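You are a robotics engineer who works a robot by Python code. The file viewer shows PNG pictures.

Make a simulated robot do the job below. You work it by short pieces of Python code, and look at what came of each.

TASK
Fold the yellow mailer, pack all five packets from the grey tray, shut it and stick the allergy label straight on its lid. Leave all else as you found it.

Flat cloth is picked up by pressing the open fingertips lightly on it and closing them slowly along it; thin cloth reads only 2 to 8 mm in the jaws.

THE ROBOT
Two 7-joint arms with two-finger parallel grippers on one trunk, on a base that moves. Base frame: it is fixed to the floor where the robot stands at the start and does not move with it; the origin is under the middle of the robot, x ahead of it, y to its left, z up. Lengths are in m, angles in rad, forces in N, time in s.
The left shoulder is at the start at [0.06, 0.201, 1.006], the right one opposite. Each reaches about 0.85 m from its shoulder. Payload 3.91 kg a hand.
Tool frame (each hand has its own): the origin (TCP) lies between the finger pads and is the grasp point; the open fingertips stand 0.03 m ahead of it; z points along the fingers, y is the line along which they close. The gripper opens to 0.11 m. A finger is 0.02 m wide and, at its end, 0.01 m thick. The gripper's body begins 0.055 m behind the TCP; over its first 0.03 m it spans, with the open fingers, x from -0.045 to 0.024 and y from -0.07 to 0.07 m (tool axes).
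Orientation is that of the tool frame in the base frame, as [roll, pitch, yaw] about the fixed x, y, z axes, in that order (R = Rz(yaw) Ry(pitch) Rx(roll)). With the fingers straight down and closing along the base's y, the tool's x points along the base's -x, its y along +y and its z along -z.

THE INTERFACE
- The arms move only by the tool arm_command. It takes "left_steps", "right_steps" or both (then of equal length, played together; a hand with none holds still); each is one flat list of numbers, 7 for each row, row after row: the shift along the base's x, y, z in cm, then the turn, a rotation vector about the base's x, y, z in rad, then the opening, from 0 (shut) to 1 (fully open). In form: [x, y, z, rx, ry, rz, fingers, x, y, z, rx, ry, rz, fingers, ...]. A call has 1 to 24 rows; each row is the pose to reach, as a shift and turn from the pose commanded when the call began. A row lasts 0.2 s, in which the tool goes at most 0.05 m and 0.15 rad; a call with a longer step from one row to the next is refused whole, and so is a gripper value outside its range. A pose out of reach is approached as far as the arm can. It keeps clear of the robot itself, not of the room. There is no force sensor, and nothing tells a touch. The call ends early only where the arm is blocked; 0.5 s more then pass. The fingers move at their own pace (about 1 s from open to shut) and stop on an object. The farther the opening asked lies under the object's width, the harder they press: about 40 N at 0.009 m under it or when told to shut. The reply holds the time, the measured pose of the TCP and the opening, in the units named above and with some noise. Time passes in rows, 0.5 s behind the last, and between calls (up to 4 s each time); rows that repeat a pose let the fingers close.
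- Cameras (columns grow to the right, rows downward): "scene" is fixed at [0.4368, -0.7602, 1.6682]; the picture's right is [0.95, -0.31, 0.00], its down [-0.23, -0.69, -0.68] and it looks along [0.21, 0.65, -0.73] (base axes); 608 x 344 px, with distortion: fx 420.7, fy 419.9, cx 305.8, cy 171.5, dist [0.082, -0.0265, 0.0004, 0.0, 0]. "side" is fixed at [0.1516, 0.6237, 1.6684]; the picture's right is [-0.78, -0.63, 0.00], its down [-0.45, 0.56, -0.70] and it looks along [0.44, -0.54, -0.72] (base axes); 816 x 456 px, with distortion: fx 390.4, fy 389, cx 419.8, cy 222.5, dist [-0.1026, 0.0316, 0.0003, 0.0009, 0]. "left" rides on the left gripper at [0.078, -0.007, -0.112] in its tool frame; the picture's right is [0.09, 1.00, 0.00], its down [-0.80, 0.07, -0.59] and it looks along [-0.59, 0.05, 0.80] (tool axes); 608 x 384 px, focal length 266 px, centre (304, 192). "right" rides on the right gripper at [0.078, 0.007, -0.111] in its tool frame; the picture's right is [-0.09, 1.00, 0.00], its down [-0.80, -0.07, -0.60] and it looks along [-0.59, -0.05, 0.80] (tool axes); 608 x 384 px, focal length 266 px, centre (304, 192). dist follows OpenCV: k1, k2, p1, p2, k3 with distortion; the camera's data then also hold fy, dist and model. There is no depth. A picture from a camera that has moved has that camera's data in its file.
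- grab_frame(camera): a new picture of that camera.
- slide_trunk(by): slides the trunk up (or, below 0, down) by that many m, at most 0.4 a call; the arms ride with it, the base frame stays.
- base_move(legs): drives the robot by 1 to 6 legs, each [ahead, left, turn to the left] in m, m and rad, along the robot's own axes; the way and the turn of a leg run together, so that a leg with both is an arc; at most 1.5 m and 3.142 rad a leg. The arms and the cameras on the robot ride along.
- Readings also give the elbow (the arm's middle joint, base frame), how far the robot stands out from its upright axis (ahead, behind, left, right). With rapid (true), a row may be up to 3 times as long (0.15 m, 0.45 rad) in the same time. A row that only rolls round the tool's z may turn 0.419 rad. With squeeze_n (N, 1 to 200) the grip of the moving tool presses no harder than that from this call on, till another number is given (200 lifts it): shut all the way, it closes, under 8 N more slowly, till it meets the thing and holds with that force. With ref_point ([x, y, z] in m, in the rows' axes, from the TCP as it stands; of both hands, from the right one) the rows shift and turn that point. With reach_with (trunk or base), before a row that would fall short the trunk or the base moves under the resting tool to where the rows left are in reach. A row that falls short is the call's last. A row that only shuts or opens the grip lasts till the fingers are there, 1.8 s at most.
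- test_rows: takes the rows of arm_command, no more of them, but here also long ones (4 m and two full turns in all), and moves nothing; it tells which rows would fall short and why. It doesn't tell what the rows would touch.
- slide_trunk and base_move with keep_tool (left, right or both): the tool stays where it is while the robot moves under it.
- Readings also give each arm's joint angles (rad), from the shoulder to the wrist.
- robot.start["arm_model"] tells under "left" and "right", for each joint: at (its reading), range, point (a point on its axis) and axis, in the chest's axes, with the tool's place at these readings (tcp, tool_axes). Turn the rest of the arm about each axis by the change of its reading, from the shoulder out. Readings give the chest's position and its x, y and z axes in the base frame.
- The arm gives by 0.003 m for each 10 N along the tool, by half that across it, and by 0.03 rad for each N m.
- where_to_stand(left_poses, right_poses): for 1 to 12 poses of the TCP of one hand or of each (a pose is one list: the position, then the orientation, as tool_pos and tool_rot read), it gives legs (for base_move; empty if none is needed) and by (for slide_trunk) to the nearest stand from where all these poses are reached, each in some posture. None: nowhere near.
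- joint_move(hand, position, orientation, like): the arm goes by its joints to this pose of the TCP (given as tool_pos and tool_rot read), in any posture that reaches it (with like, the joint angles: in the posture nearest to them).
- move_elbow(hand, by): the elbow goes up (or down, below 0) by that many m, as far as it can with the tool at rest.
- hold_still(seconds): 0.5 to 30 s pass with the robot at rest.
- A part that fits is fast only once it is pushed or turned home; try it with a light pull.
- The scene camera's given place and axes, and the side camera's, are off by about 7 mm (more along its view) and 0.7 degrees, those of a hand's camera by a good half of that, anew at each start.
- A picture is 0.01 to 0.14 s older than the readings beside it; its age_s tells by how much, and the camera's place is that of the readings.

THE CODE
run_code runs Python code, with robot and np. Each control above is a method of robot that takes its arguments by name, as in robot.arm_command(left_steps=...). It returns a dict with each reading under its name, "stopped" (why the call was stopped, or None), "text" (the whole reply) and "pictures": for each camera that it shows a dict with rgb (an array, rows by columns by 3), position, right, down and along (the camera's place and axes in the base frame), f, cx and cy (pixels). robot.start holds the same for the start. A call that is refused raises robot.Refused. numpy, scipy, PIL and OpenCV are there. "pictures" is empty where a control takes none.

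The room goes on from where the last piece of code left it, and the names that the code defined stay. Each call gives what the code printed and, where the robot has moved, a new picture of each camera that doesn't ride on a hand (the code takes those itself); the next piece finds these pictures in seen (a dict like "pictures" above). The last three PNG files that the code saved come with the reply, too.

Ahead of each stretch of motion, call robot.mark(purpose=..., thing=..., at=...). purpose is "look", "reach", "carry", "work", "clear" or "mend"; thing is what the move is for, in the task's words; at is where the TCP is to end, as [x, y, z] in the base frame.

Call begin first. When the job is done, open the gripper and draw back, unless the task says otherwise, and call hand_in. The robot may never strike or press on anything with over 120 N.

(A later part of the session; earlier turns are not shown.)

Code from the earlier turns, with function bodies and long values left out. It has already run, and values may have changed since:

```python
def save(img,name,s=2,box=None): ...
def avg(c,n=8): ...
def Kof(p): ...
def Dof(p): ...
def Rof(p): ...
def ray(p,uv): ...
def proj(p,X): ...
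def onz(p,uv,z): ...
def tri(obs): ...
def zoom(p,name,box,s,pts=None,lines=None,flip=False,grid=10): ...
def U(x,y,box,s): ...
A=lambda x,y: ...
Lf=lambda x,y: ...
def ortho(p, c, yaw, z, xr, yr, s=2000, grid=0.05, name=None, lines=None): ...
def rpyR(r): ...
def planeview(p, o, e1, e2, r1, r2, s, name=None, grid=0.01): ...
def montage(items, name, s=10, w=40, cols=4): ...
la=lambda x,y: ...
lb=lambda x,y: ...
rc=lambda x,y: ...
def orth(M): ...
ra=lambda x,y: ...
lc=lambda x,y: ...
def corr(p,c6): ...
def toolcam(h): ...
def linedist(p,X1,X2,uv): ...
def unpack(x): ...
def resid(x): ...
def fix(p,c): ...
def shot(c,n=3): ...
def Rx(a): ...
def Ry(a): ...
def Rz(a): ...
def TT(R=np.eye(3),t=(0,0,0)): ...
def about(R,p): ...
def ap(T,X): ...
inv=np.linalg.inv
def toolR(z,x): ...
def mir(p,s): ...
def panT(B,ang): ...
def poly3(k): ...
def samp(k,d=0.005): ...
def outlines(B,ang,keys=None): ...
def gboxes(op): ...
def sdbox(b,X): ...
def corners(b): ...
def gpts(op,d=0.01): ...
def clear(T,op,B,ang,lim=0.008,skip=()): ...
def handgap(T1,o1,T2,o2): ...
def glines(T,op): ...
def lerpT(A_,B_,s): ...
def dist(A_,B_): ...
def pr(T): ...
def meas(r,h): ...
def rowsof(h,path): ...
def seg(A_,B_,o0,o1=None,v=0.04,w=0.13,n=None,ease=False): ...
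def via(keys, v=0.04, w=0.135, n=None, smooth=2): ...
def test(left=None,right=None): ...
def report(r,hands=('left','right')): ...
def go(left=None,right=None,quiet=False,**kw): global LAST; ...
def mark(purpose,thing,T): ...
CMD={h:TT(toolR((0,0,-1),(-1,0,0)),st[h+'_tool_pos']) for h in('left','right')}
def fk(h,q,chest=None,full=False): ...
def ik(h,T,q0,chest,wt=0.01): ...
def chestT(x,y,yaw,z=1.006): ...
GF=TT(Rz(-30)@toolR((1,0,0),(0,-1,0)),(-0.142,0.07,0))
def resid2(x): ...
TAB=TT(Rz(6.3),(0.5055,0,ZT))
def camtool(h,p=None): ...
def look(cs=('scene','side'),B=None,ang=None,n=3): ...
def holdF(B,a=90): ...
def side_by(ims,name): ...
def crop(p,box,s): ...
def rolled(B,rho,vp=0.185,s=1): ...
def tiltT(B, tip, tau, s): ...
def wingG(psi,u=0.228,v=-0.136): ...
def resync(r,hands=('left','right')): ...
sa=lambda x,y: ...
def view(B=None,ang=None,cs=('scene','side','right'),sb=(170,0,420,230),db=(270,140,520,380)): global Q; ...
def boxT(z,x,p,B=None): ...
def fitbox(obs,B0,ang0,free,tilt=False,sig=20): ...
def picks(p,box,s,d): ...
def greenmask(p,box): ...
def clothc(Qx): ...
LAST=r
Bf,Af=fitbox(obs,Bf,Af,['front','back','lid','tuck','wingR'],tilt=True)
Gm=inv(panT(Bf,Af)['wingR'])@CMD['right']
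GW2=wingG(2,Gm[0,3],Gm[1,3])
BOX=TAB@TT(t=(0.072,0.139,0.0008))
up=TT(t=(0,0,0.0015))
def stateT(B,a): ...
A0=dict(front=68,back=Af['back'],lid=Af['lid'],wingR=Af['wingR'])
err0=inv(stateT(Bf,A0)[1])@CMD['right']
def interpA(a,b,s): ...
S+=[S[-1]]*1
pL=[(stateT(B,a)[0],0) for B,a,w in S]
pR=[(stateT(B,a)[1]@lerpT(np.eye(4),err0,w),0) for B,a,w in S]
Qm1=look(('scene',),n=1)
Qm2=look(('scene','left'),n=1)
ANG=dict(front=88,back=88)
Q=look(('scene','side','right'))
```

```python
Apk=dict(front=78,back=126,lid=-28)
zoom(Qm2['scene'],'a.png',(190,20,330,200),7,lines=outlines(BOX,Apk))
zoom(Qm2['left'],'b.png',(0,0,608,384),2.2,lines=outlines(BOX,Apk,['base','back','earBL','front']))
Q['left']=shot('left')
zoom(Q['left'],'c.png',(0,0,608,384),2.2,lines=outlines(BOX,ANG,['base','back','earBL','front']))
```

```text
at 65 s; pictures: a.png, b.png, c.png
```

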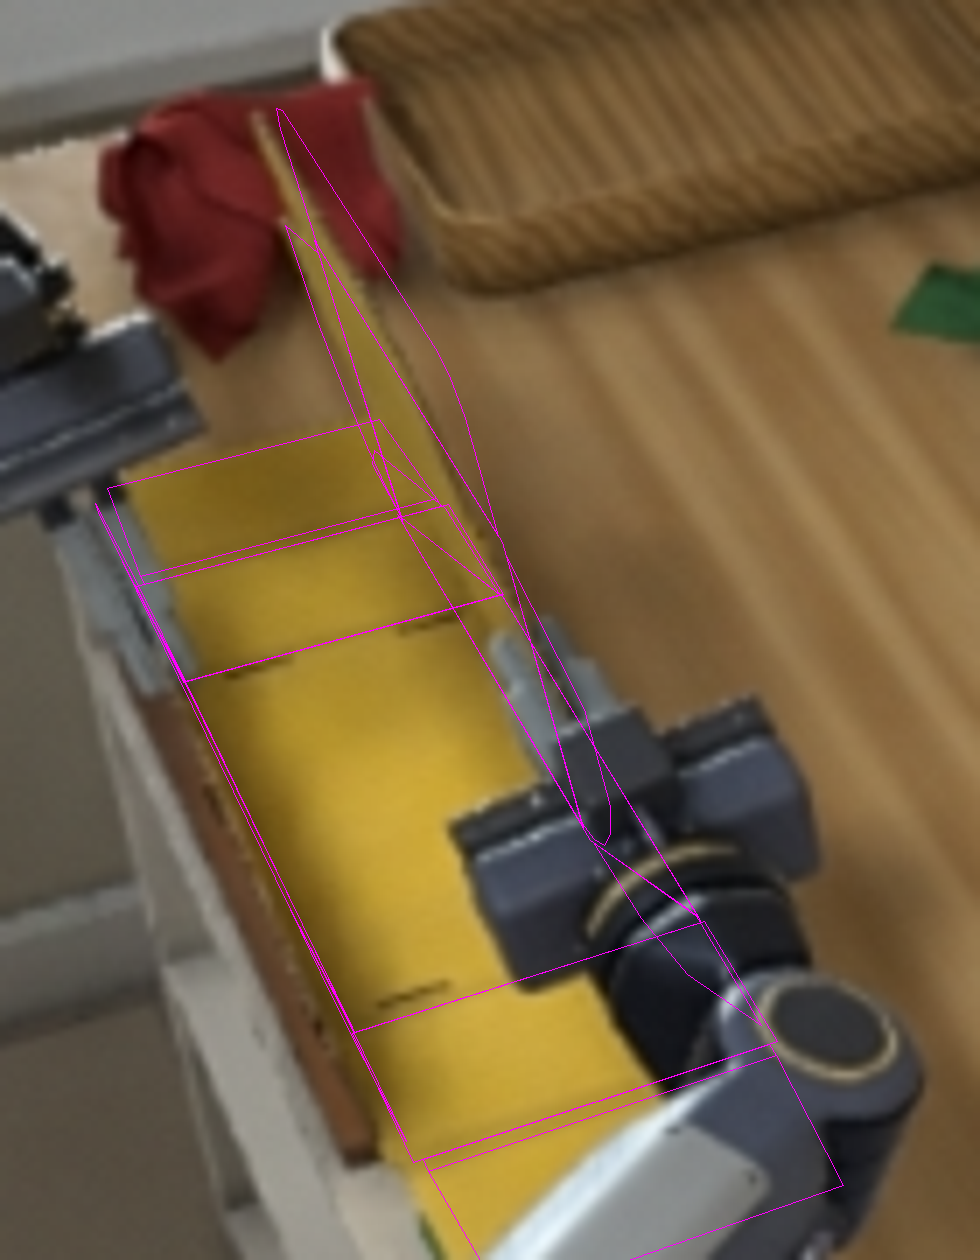

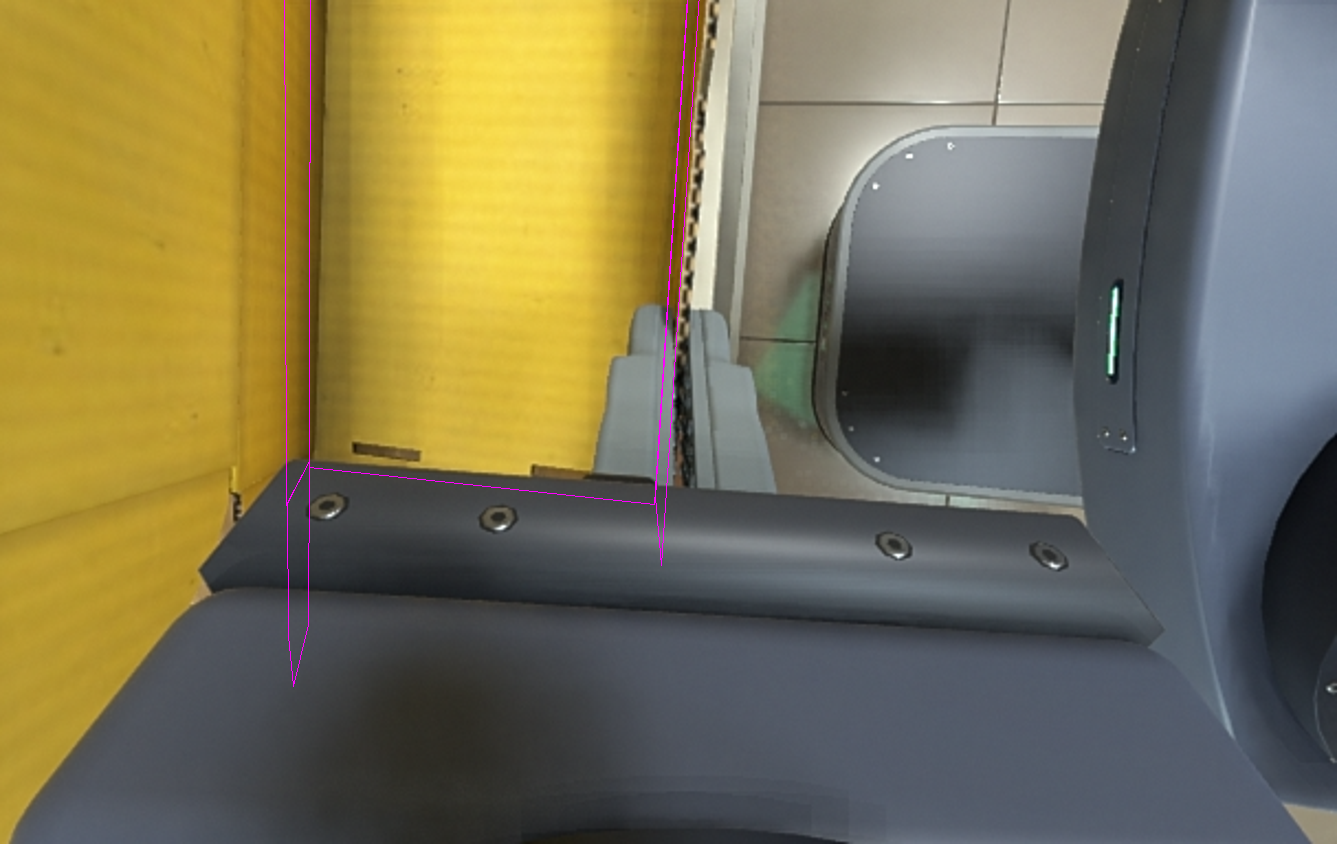

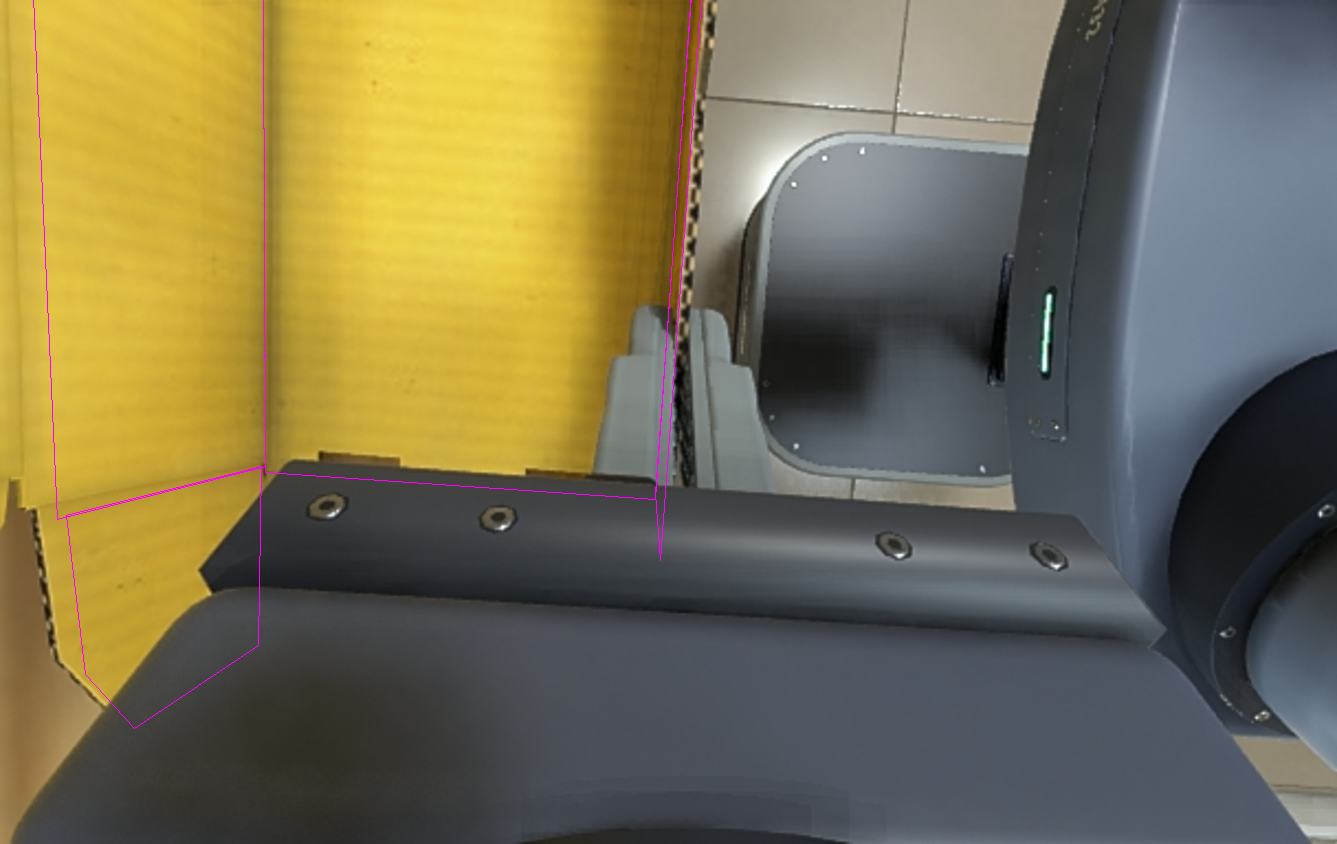

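```python
r=go(right=[(CMD['right'],0.11)])
Q=look(('scene','side','left'),n=4)
A1=dict(front=88,back=75)
zoom(Q['scene'],'a.png',(170,0,370,230),5,lines=outlines(BOX,A1))
zoom(Q['side'],'b.png',(300,130,500,380),5,lines=outlines(BOX,A1))
zoom(Q['left'],'c.png',(0,0,608,384),2.2,lines=outlines(BOX,A1,['base','back','earBL','front']))
```

```text
TEXT: right joints allow a turn about the tool's z of: [5.236, -2.269]
right pos [0.6512 0.021  1.019 ] err mm [-1.6 -2.   2. ] deg [ 0.28  0.32 -0.35] open 0.1101 q [ 0.92  1.07  1.14  1.6   0.39  1.03 -1.81]
t 65.7 stopped None chest [0.1421, 0.0762, 1.0071]
at 66 s; pictures: scene, side, a.png, b.png, c.png
```

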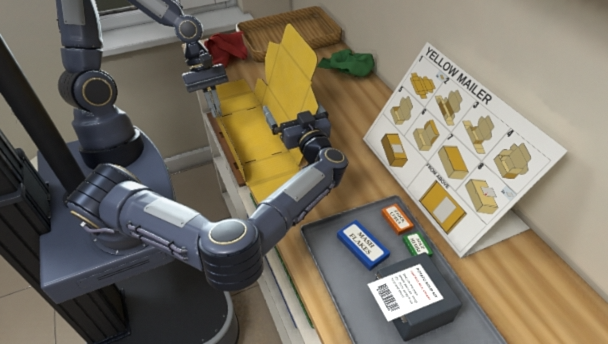

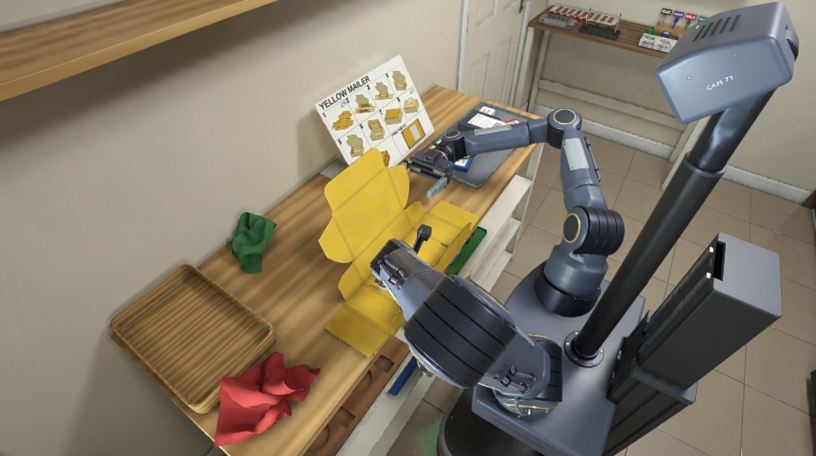

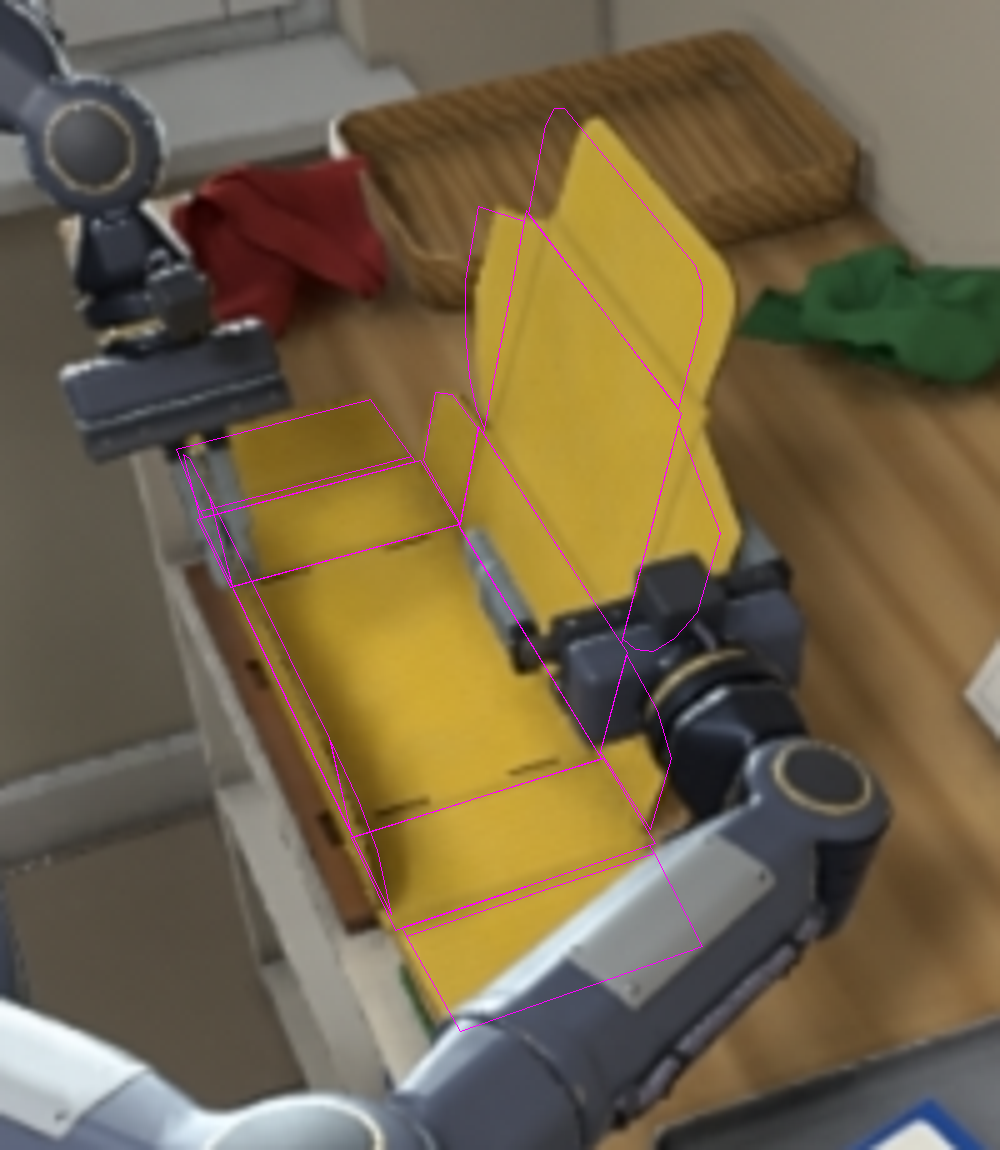

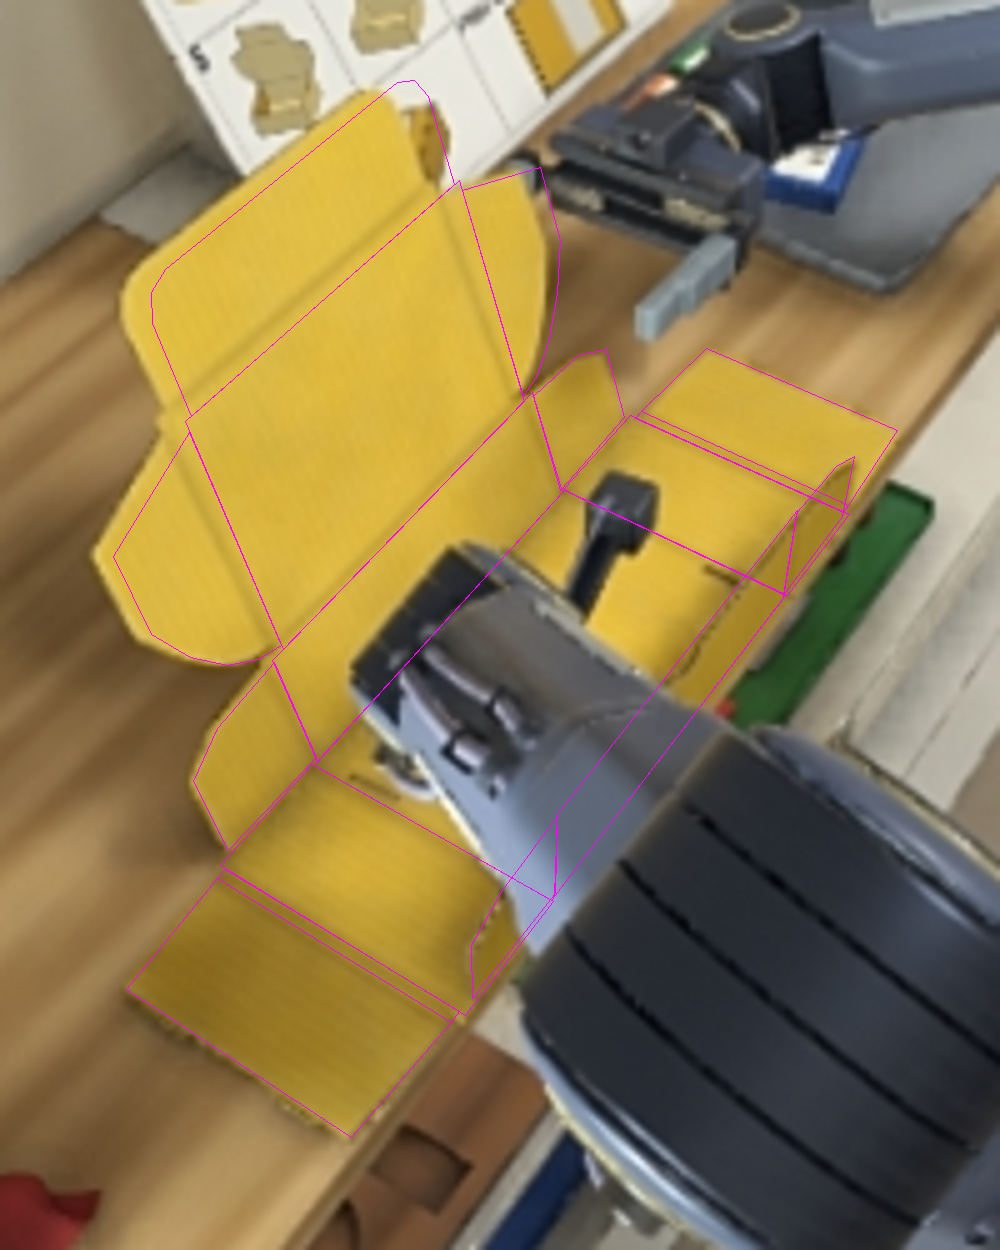

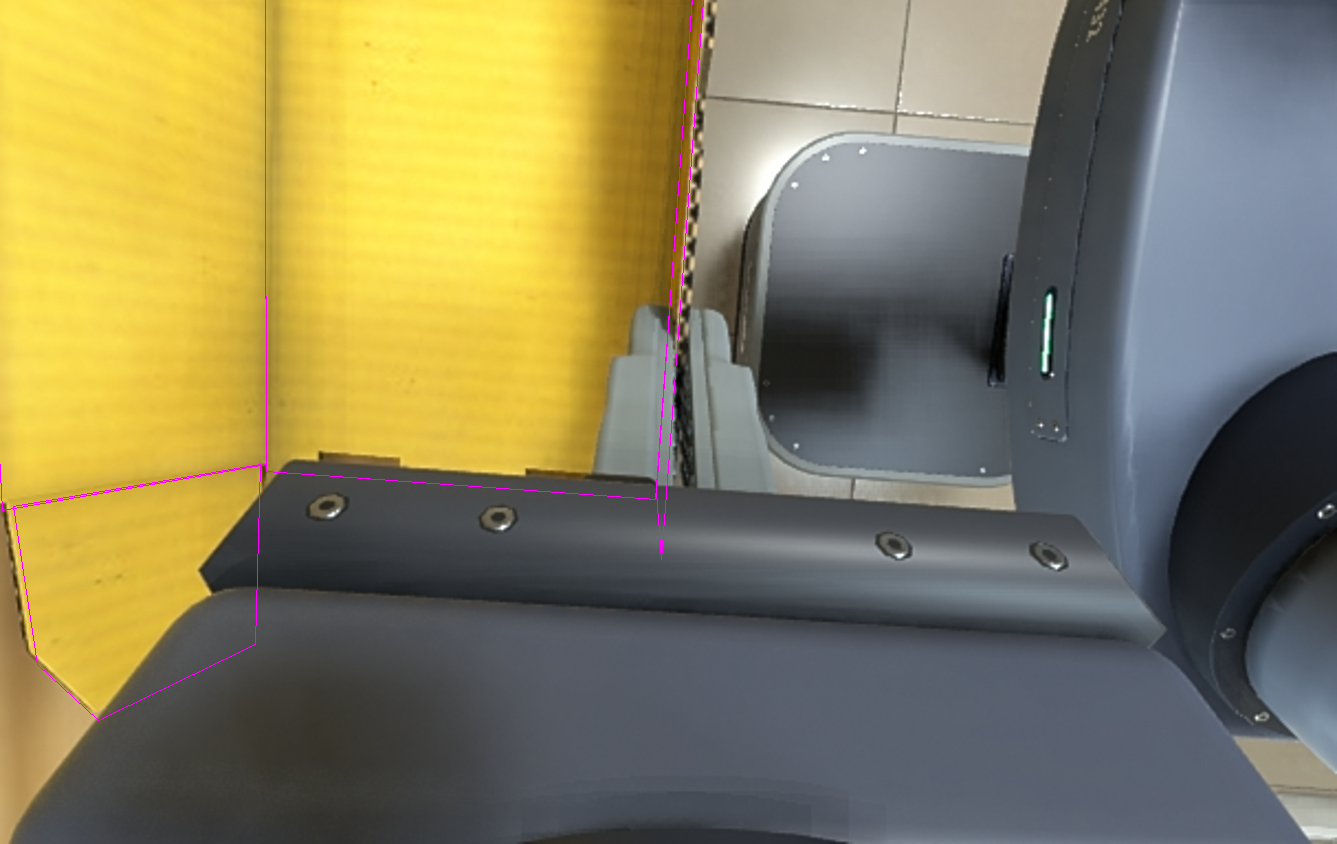

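```python
Q['right']=shot('right',4)
A1=dict(front=88,back=74,lid=-6)
zoom(Q['right'],'a.png',(80,0,380,280),4.5,lines=outlines(BOX,A1,['wingR'])+glines(meas(LAST,'right'),.11)[36:60])
zoom(Q['right'],'b.png',(80,0,380,280),4.5)
print(clear(meas(LAST,'right'),.11,BOX,A1,0.02))
```

```text
{'tip-:lid': 1.8, 'tip-:wingR': 0.6, 'fin-:wingR': 0.4, 'car-:wingR': 12.7}
at 66 s; pictures: a.png, b.png
```

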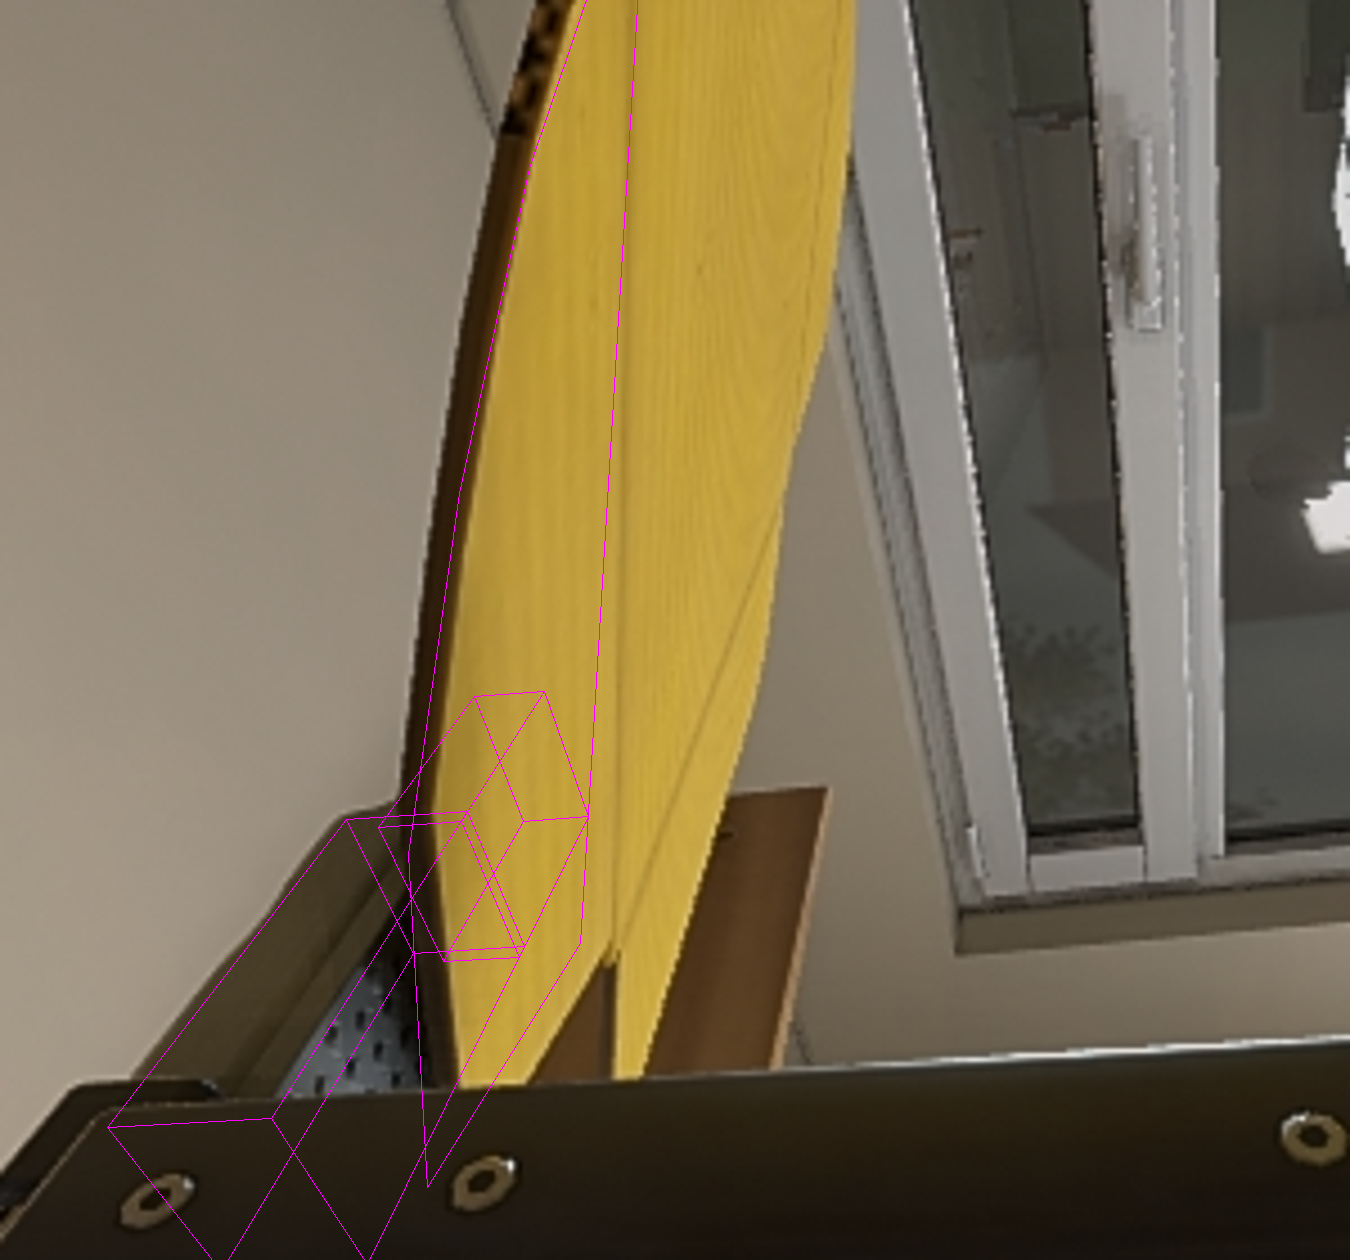

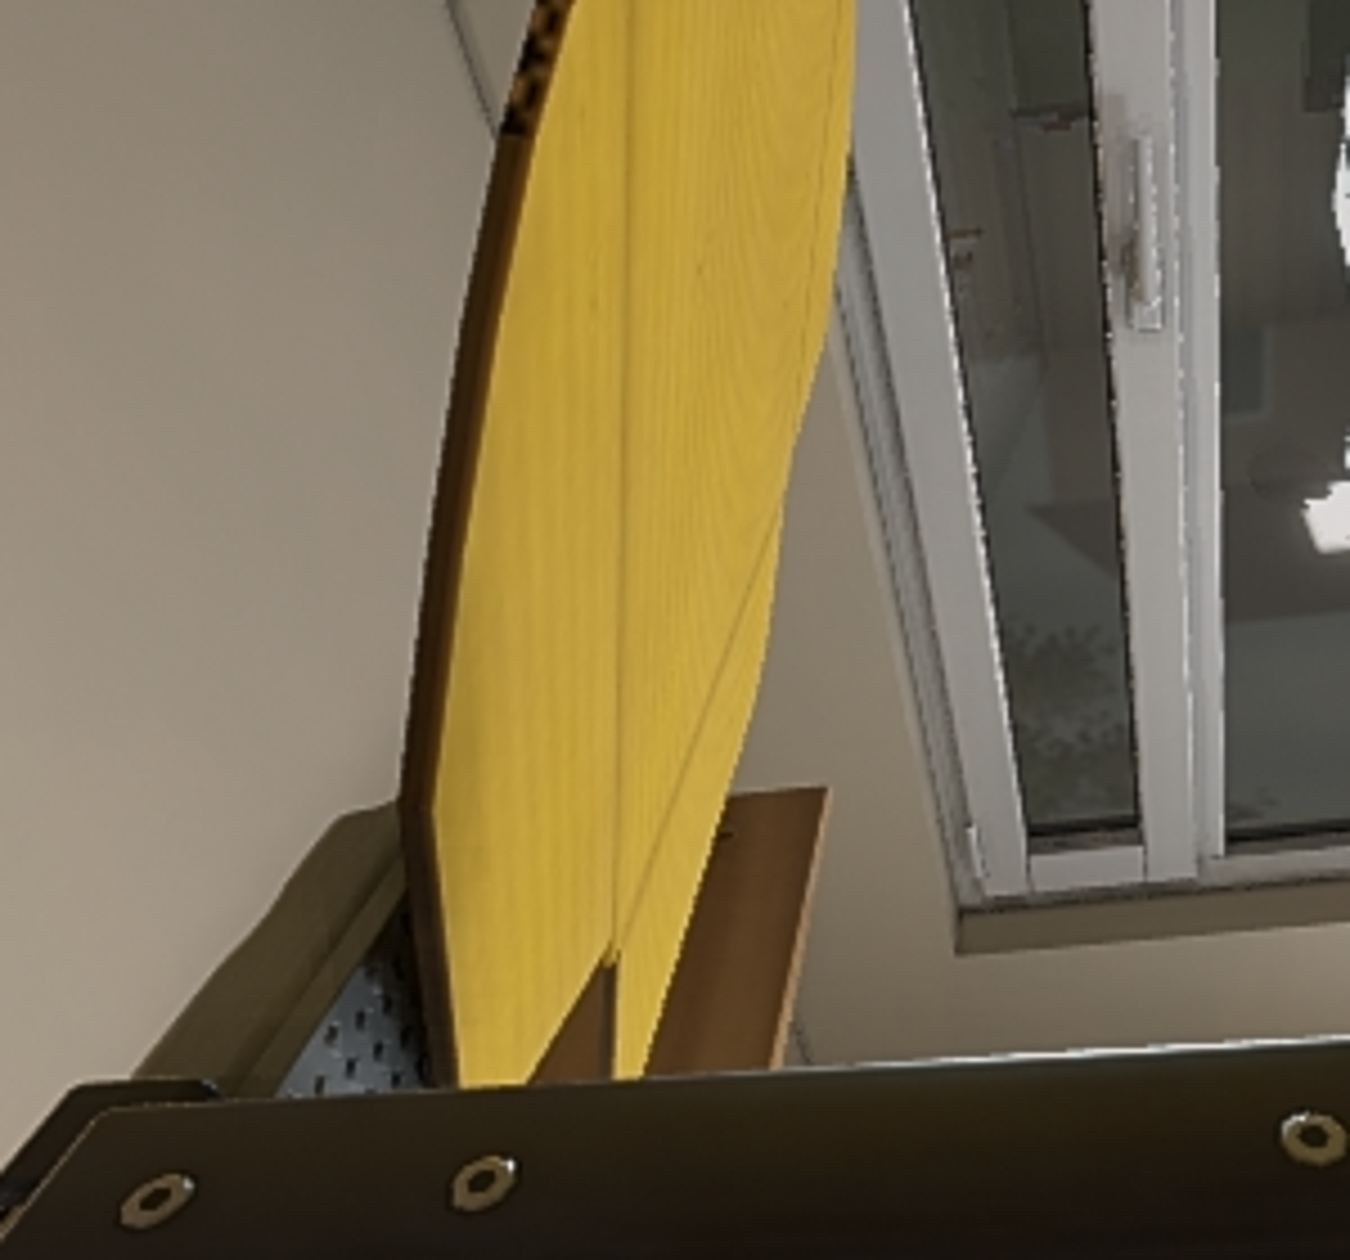

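```python
S=[]
for i in range(1,8):
    s=i/7; S.append(dict(front=88-16*min(1,s*1.6),back=88+43*s,lid=-3*s))
n1=len(S)
for i in range(1,8):
    s=i/7; S.append(dict(front=72+17*max(0,s*1.6-0.6),back=131-43*s,lid=-3))
pL=[(stateT(up@BOX,a)[0],0) for a in S]; pR=[(stateT(up@BOX,a)[1],0) for a in S]
for a,(TL,_),(TR,_) in zip(S,pL,pR):
    c1,c2=clear(TL,.003,BOX,a,0.02,skip=('front','earFL')),clear(TR,.003,BOX,a,0.015,skip=('wingR','lid'))
    if c1 or c2: print(a,c1,c2)
t=test(left=pL,right=pR); print(t)
```

```text
{'front': 72, 'back': 131.0, 'lid': -3.0} {'body:lid': 5.7, 'body:tuck': -0.3, 'wrist:tuck': -0.2, 'cam:tuck': 6.8, 'brk:tuck': 16.8, 'body:wingL': 7.8} {'cam:inR': 14.5}
every row is in reach
at 66 s; pictures: scene, side
```

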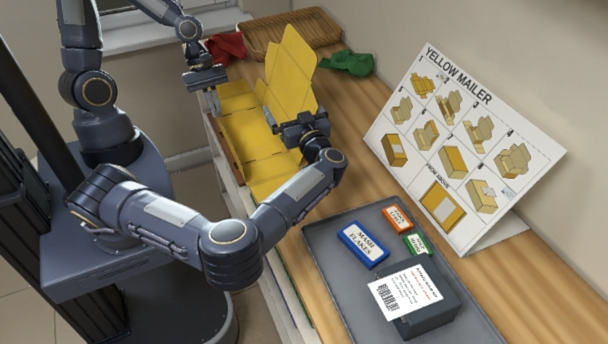

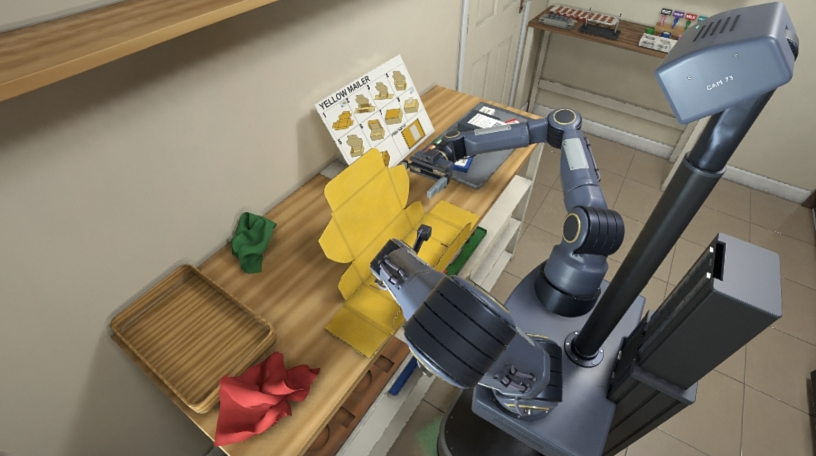

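```python
S=[]
for i in range(1,8):
    s=i/7; S.append(dict(front=88-24*min(1,s*1.15),back=88+43*s,lid=-5*s))
for i in range(1,8):
    s=i/7; S.append(dict(front=64+25*max(0,s*1.15-0.15),back=131-43*s,lid=-5))
pL=[(stateT(up@BOX,a)[0],0) for a in S]; pR=[(stateT(up@BOX,a)[1],0) for a in S]
ok=True
for a,(TL,_),(TR,_) in zip(S,pL,pR):
    c1,c2=clear(TL,.003,BOX,a,0.02,skip=('front','earFL')),clear(TR,.003,BOX,a,0.015,skip=('wingR','lid'))
    if c1 or c2: print(a,c1,c2); ok&=min(list(c1.values())+list(c2.values()))>8
t=test(left=pL,right=pR); print(t)
if ok and t.startswith('every'):
    mark('work','back wall of the yellow mailer',pR[6][0])
    r=go(right=[(CMD['right'],0)],squeeze_n=20)
    r=go(left=pL[:7],right=pR[:7])
    Qm2=look(('scene','left'),n=1)
    r=go(left=pL[7:],right=pR[7:]+[(pR[-1][0],0.06)])
    ANG=dict(front=89,back=88,lid=-5)
    Q=look(('scene','left','right'))
    zoom(Qm2['scene'],'a.png',(170,20,330,200),5,lines=outlines(BOX,S[6]))
    zoom(Q['scene'],'b.png',(170,0,370,230),5,lines=outlines(BOX,ANG))
    zoom(Q['right'],'c.png',(0,0,608,384),2,lines=outlines(BOX,ANG,['lid','wingR','tuck']))
```

```text
{'front': 64, 'back': 131.0, 'lid': -5.0} {} {'cam:inR': 14.7}
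every row is in reach
TEXT: right joints allow a turn about the tool's z of: [5.236, -2.269]
right pos [0.6514 0.0212 1.0193] err mm [-1.4 -1.8  2.3] deg [ 0.39  0.31 -0.64] open 0.0026 q [ 0.92  1.07  1.14  1.6   0.39  1.02 -1.81]
t 71.1 stopped None chest [0.142, 0.0764, 1.0072]
TEXT: left joints allow a turn about the tool's z of: [5.934, -2.094] | right joints allow a turn about the tool's z of: [6.109, -1.571]
left pos [0.4507 0.2043 0.9272] err mm [-1.6 -0.1  2.2] deg [ 0.08  0.11 -0.25] open 0.0023 q [0.69 0.1  0.9  2.52 0.33 0.14 1.24]
right pos [0.5496 0.0092 0.9866] err mm [-2.1 -2.7  3.1] deg [ 0.38 -0.26 -0.41] open 0.0026 q [ 1.21  1.18  1.3   1.96  0.18  0.88 -2.44]
t 73.0 stopped None chest [0.1406, 0.077, 1.0083]
TEXT: left joints allow a turn about the tool's z of: [5.934, -1.396] | right joints allow a turn about the tool's z of: [5.236, -2.269]
left pos [0.479  0.2087 0.9353] err mm [-2.8  1.   3.2] deg [ 0.1  -0.16 -0.48] open 0.0023 q [0.4  0.28 0.62 2.16 0.   0.7  1.75]
right pos [0.6596 0.0226 1.0175] err mm [-0.5 -1.2  1.1] deg [ 0.32  0.27 -0.22] open 0.0607 q [ 0.89  1.06  1.11  1.57  0.42  1.04 -1.74]
t 75.5 stopped None chest [0.142, 0.0755, 1.0056]
at 76 s; pictures: scene, side, a.png, b.png, c.png
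```

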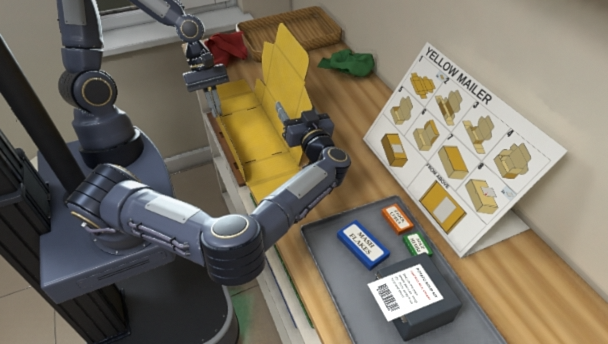

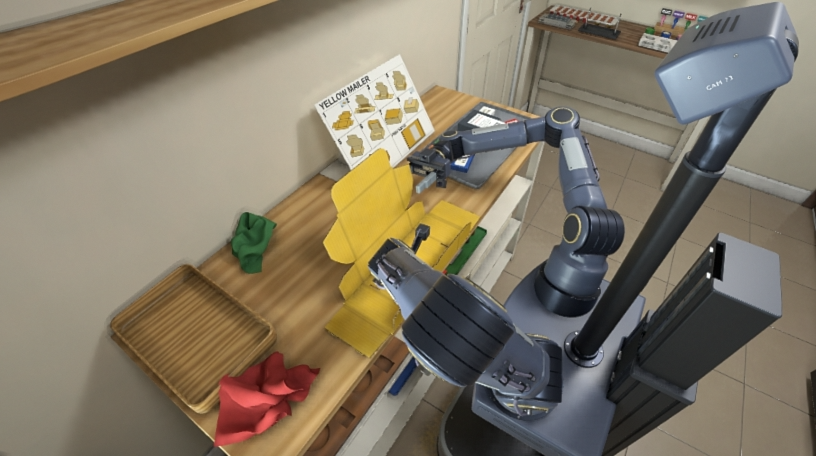

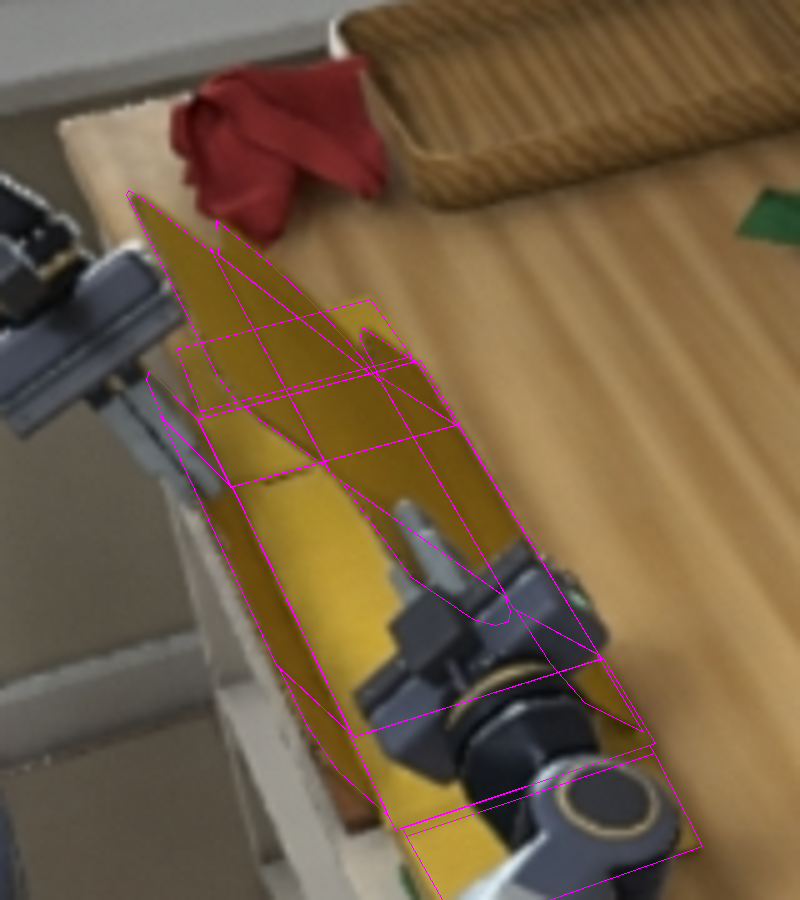

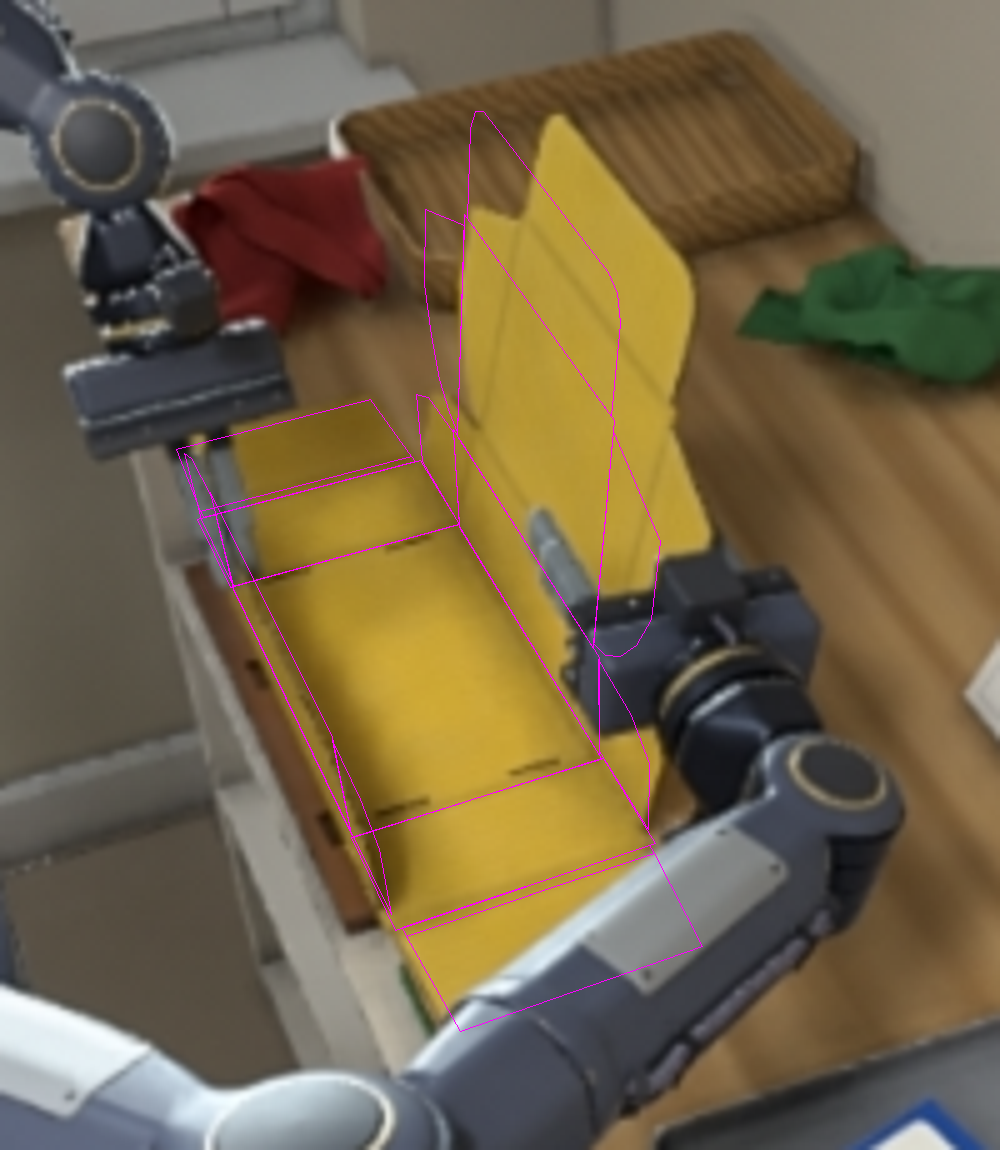

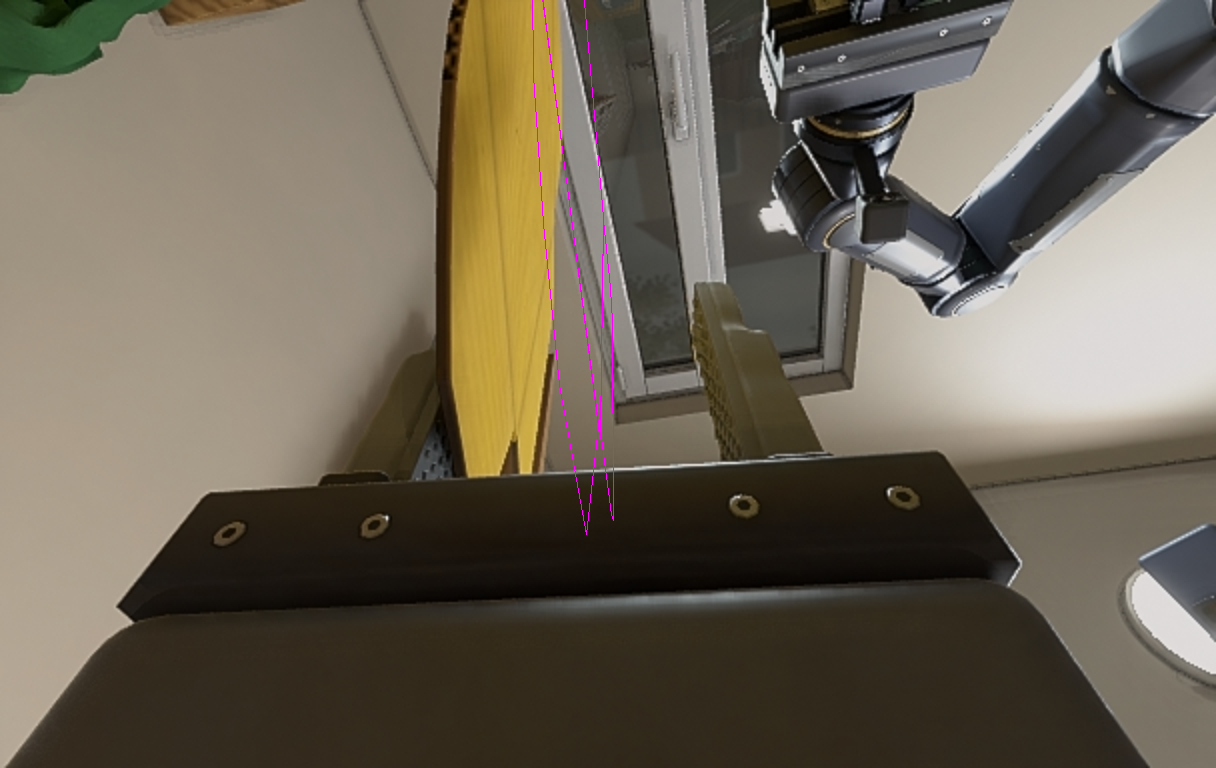

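```python
r=go(left=[(CMD['left'],0.085)])
Q=look(('scene','left'),n=3)
ANG=dict(front=80,back=78,lid=-5)
zoom(Q['scene'],'b.png',(170,0,370,230),5,lines=outlines(BOX,ANG))
zoom(Q['left'],'c.png',(0,0,608,384),2.5,lines=outlines(BOX,ANG,['base','back','earBL','front'])+[l for a in(60,70,90) for l in outlines(BOX,dict(front=a),['front'])])
```

```text
TEXT: left joints allow a turn about the tool's z of: [5.934, -1.396]
left pos [0.4806 0.2093 0.9338] err mm [-1.2  1.6  1.7] deg [-0.12 -0.23  0.29] open 0.0848 q [0.4  0.29 0.62 2.17 0.   0.68 1.75]
t 76.9 stopped None chest [0.1422, 0.0756, 1.0056]
at 77 s; pictures: scene, side, b.png, c.png
```

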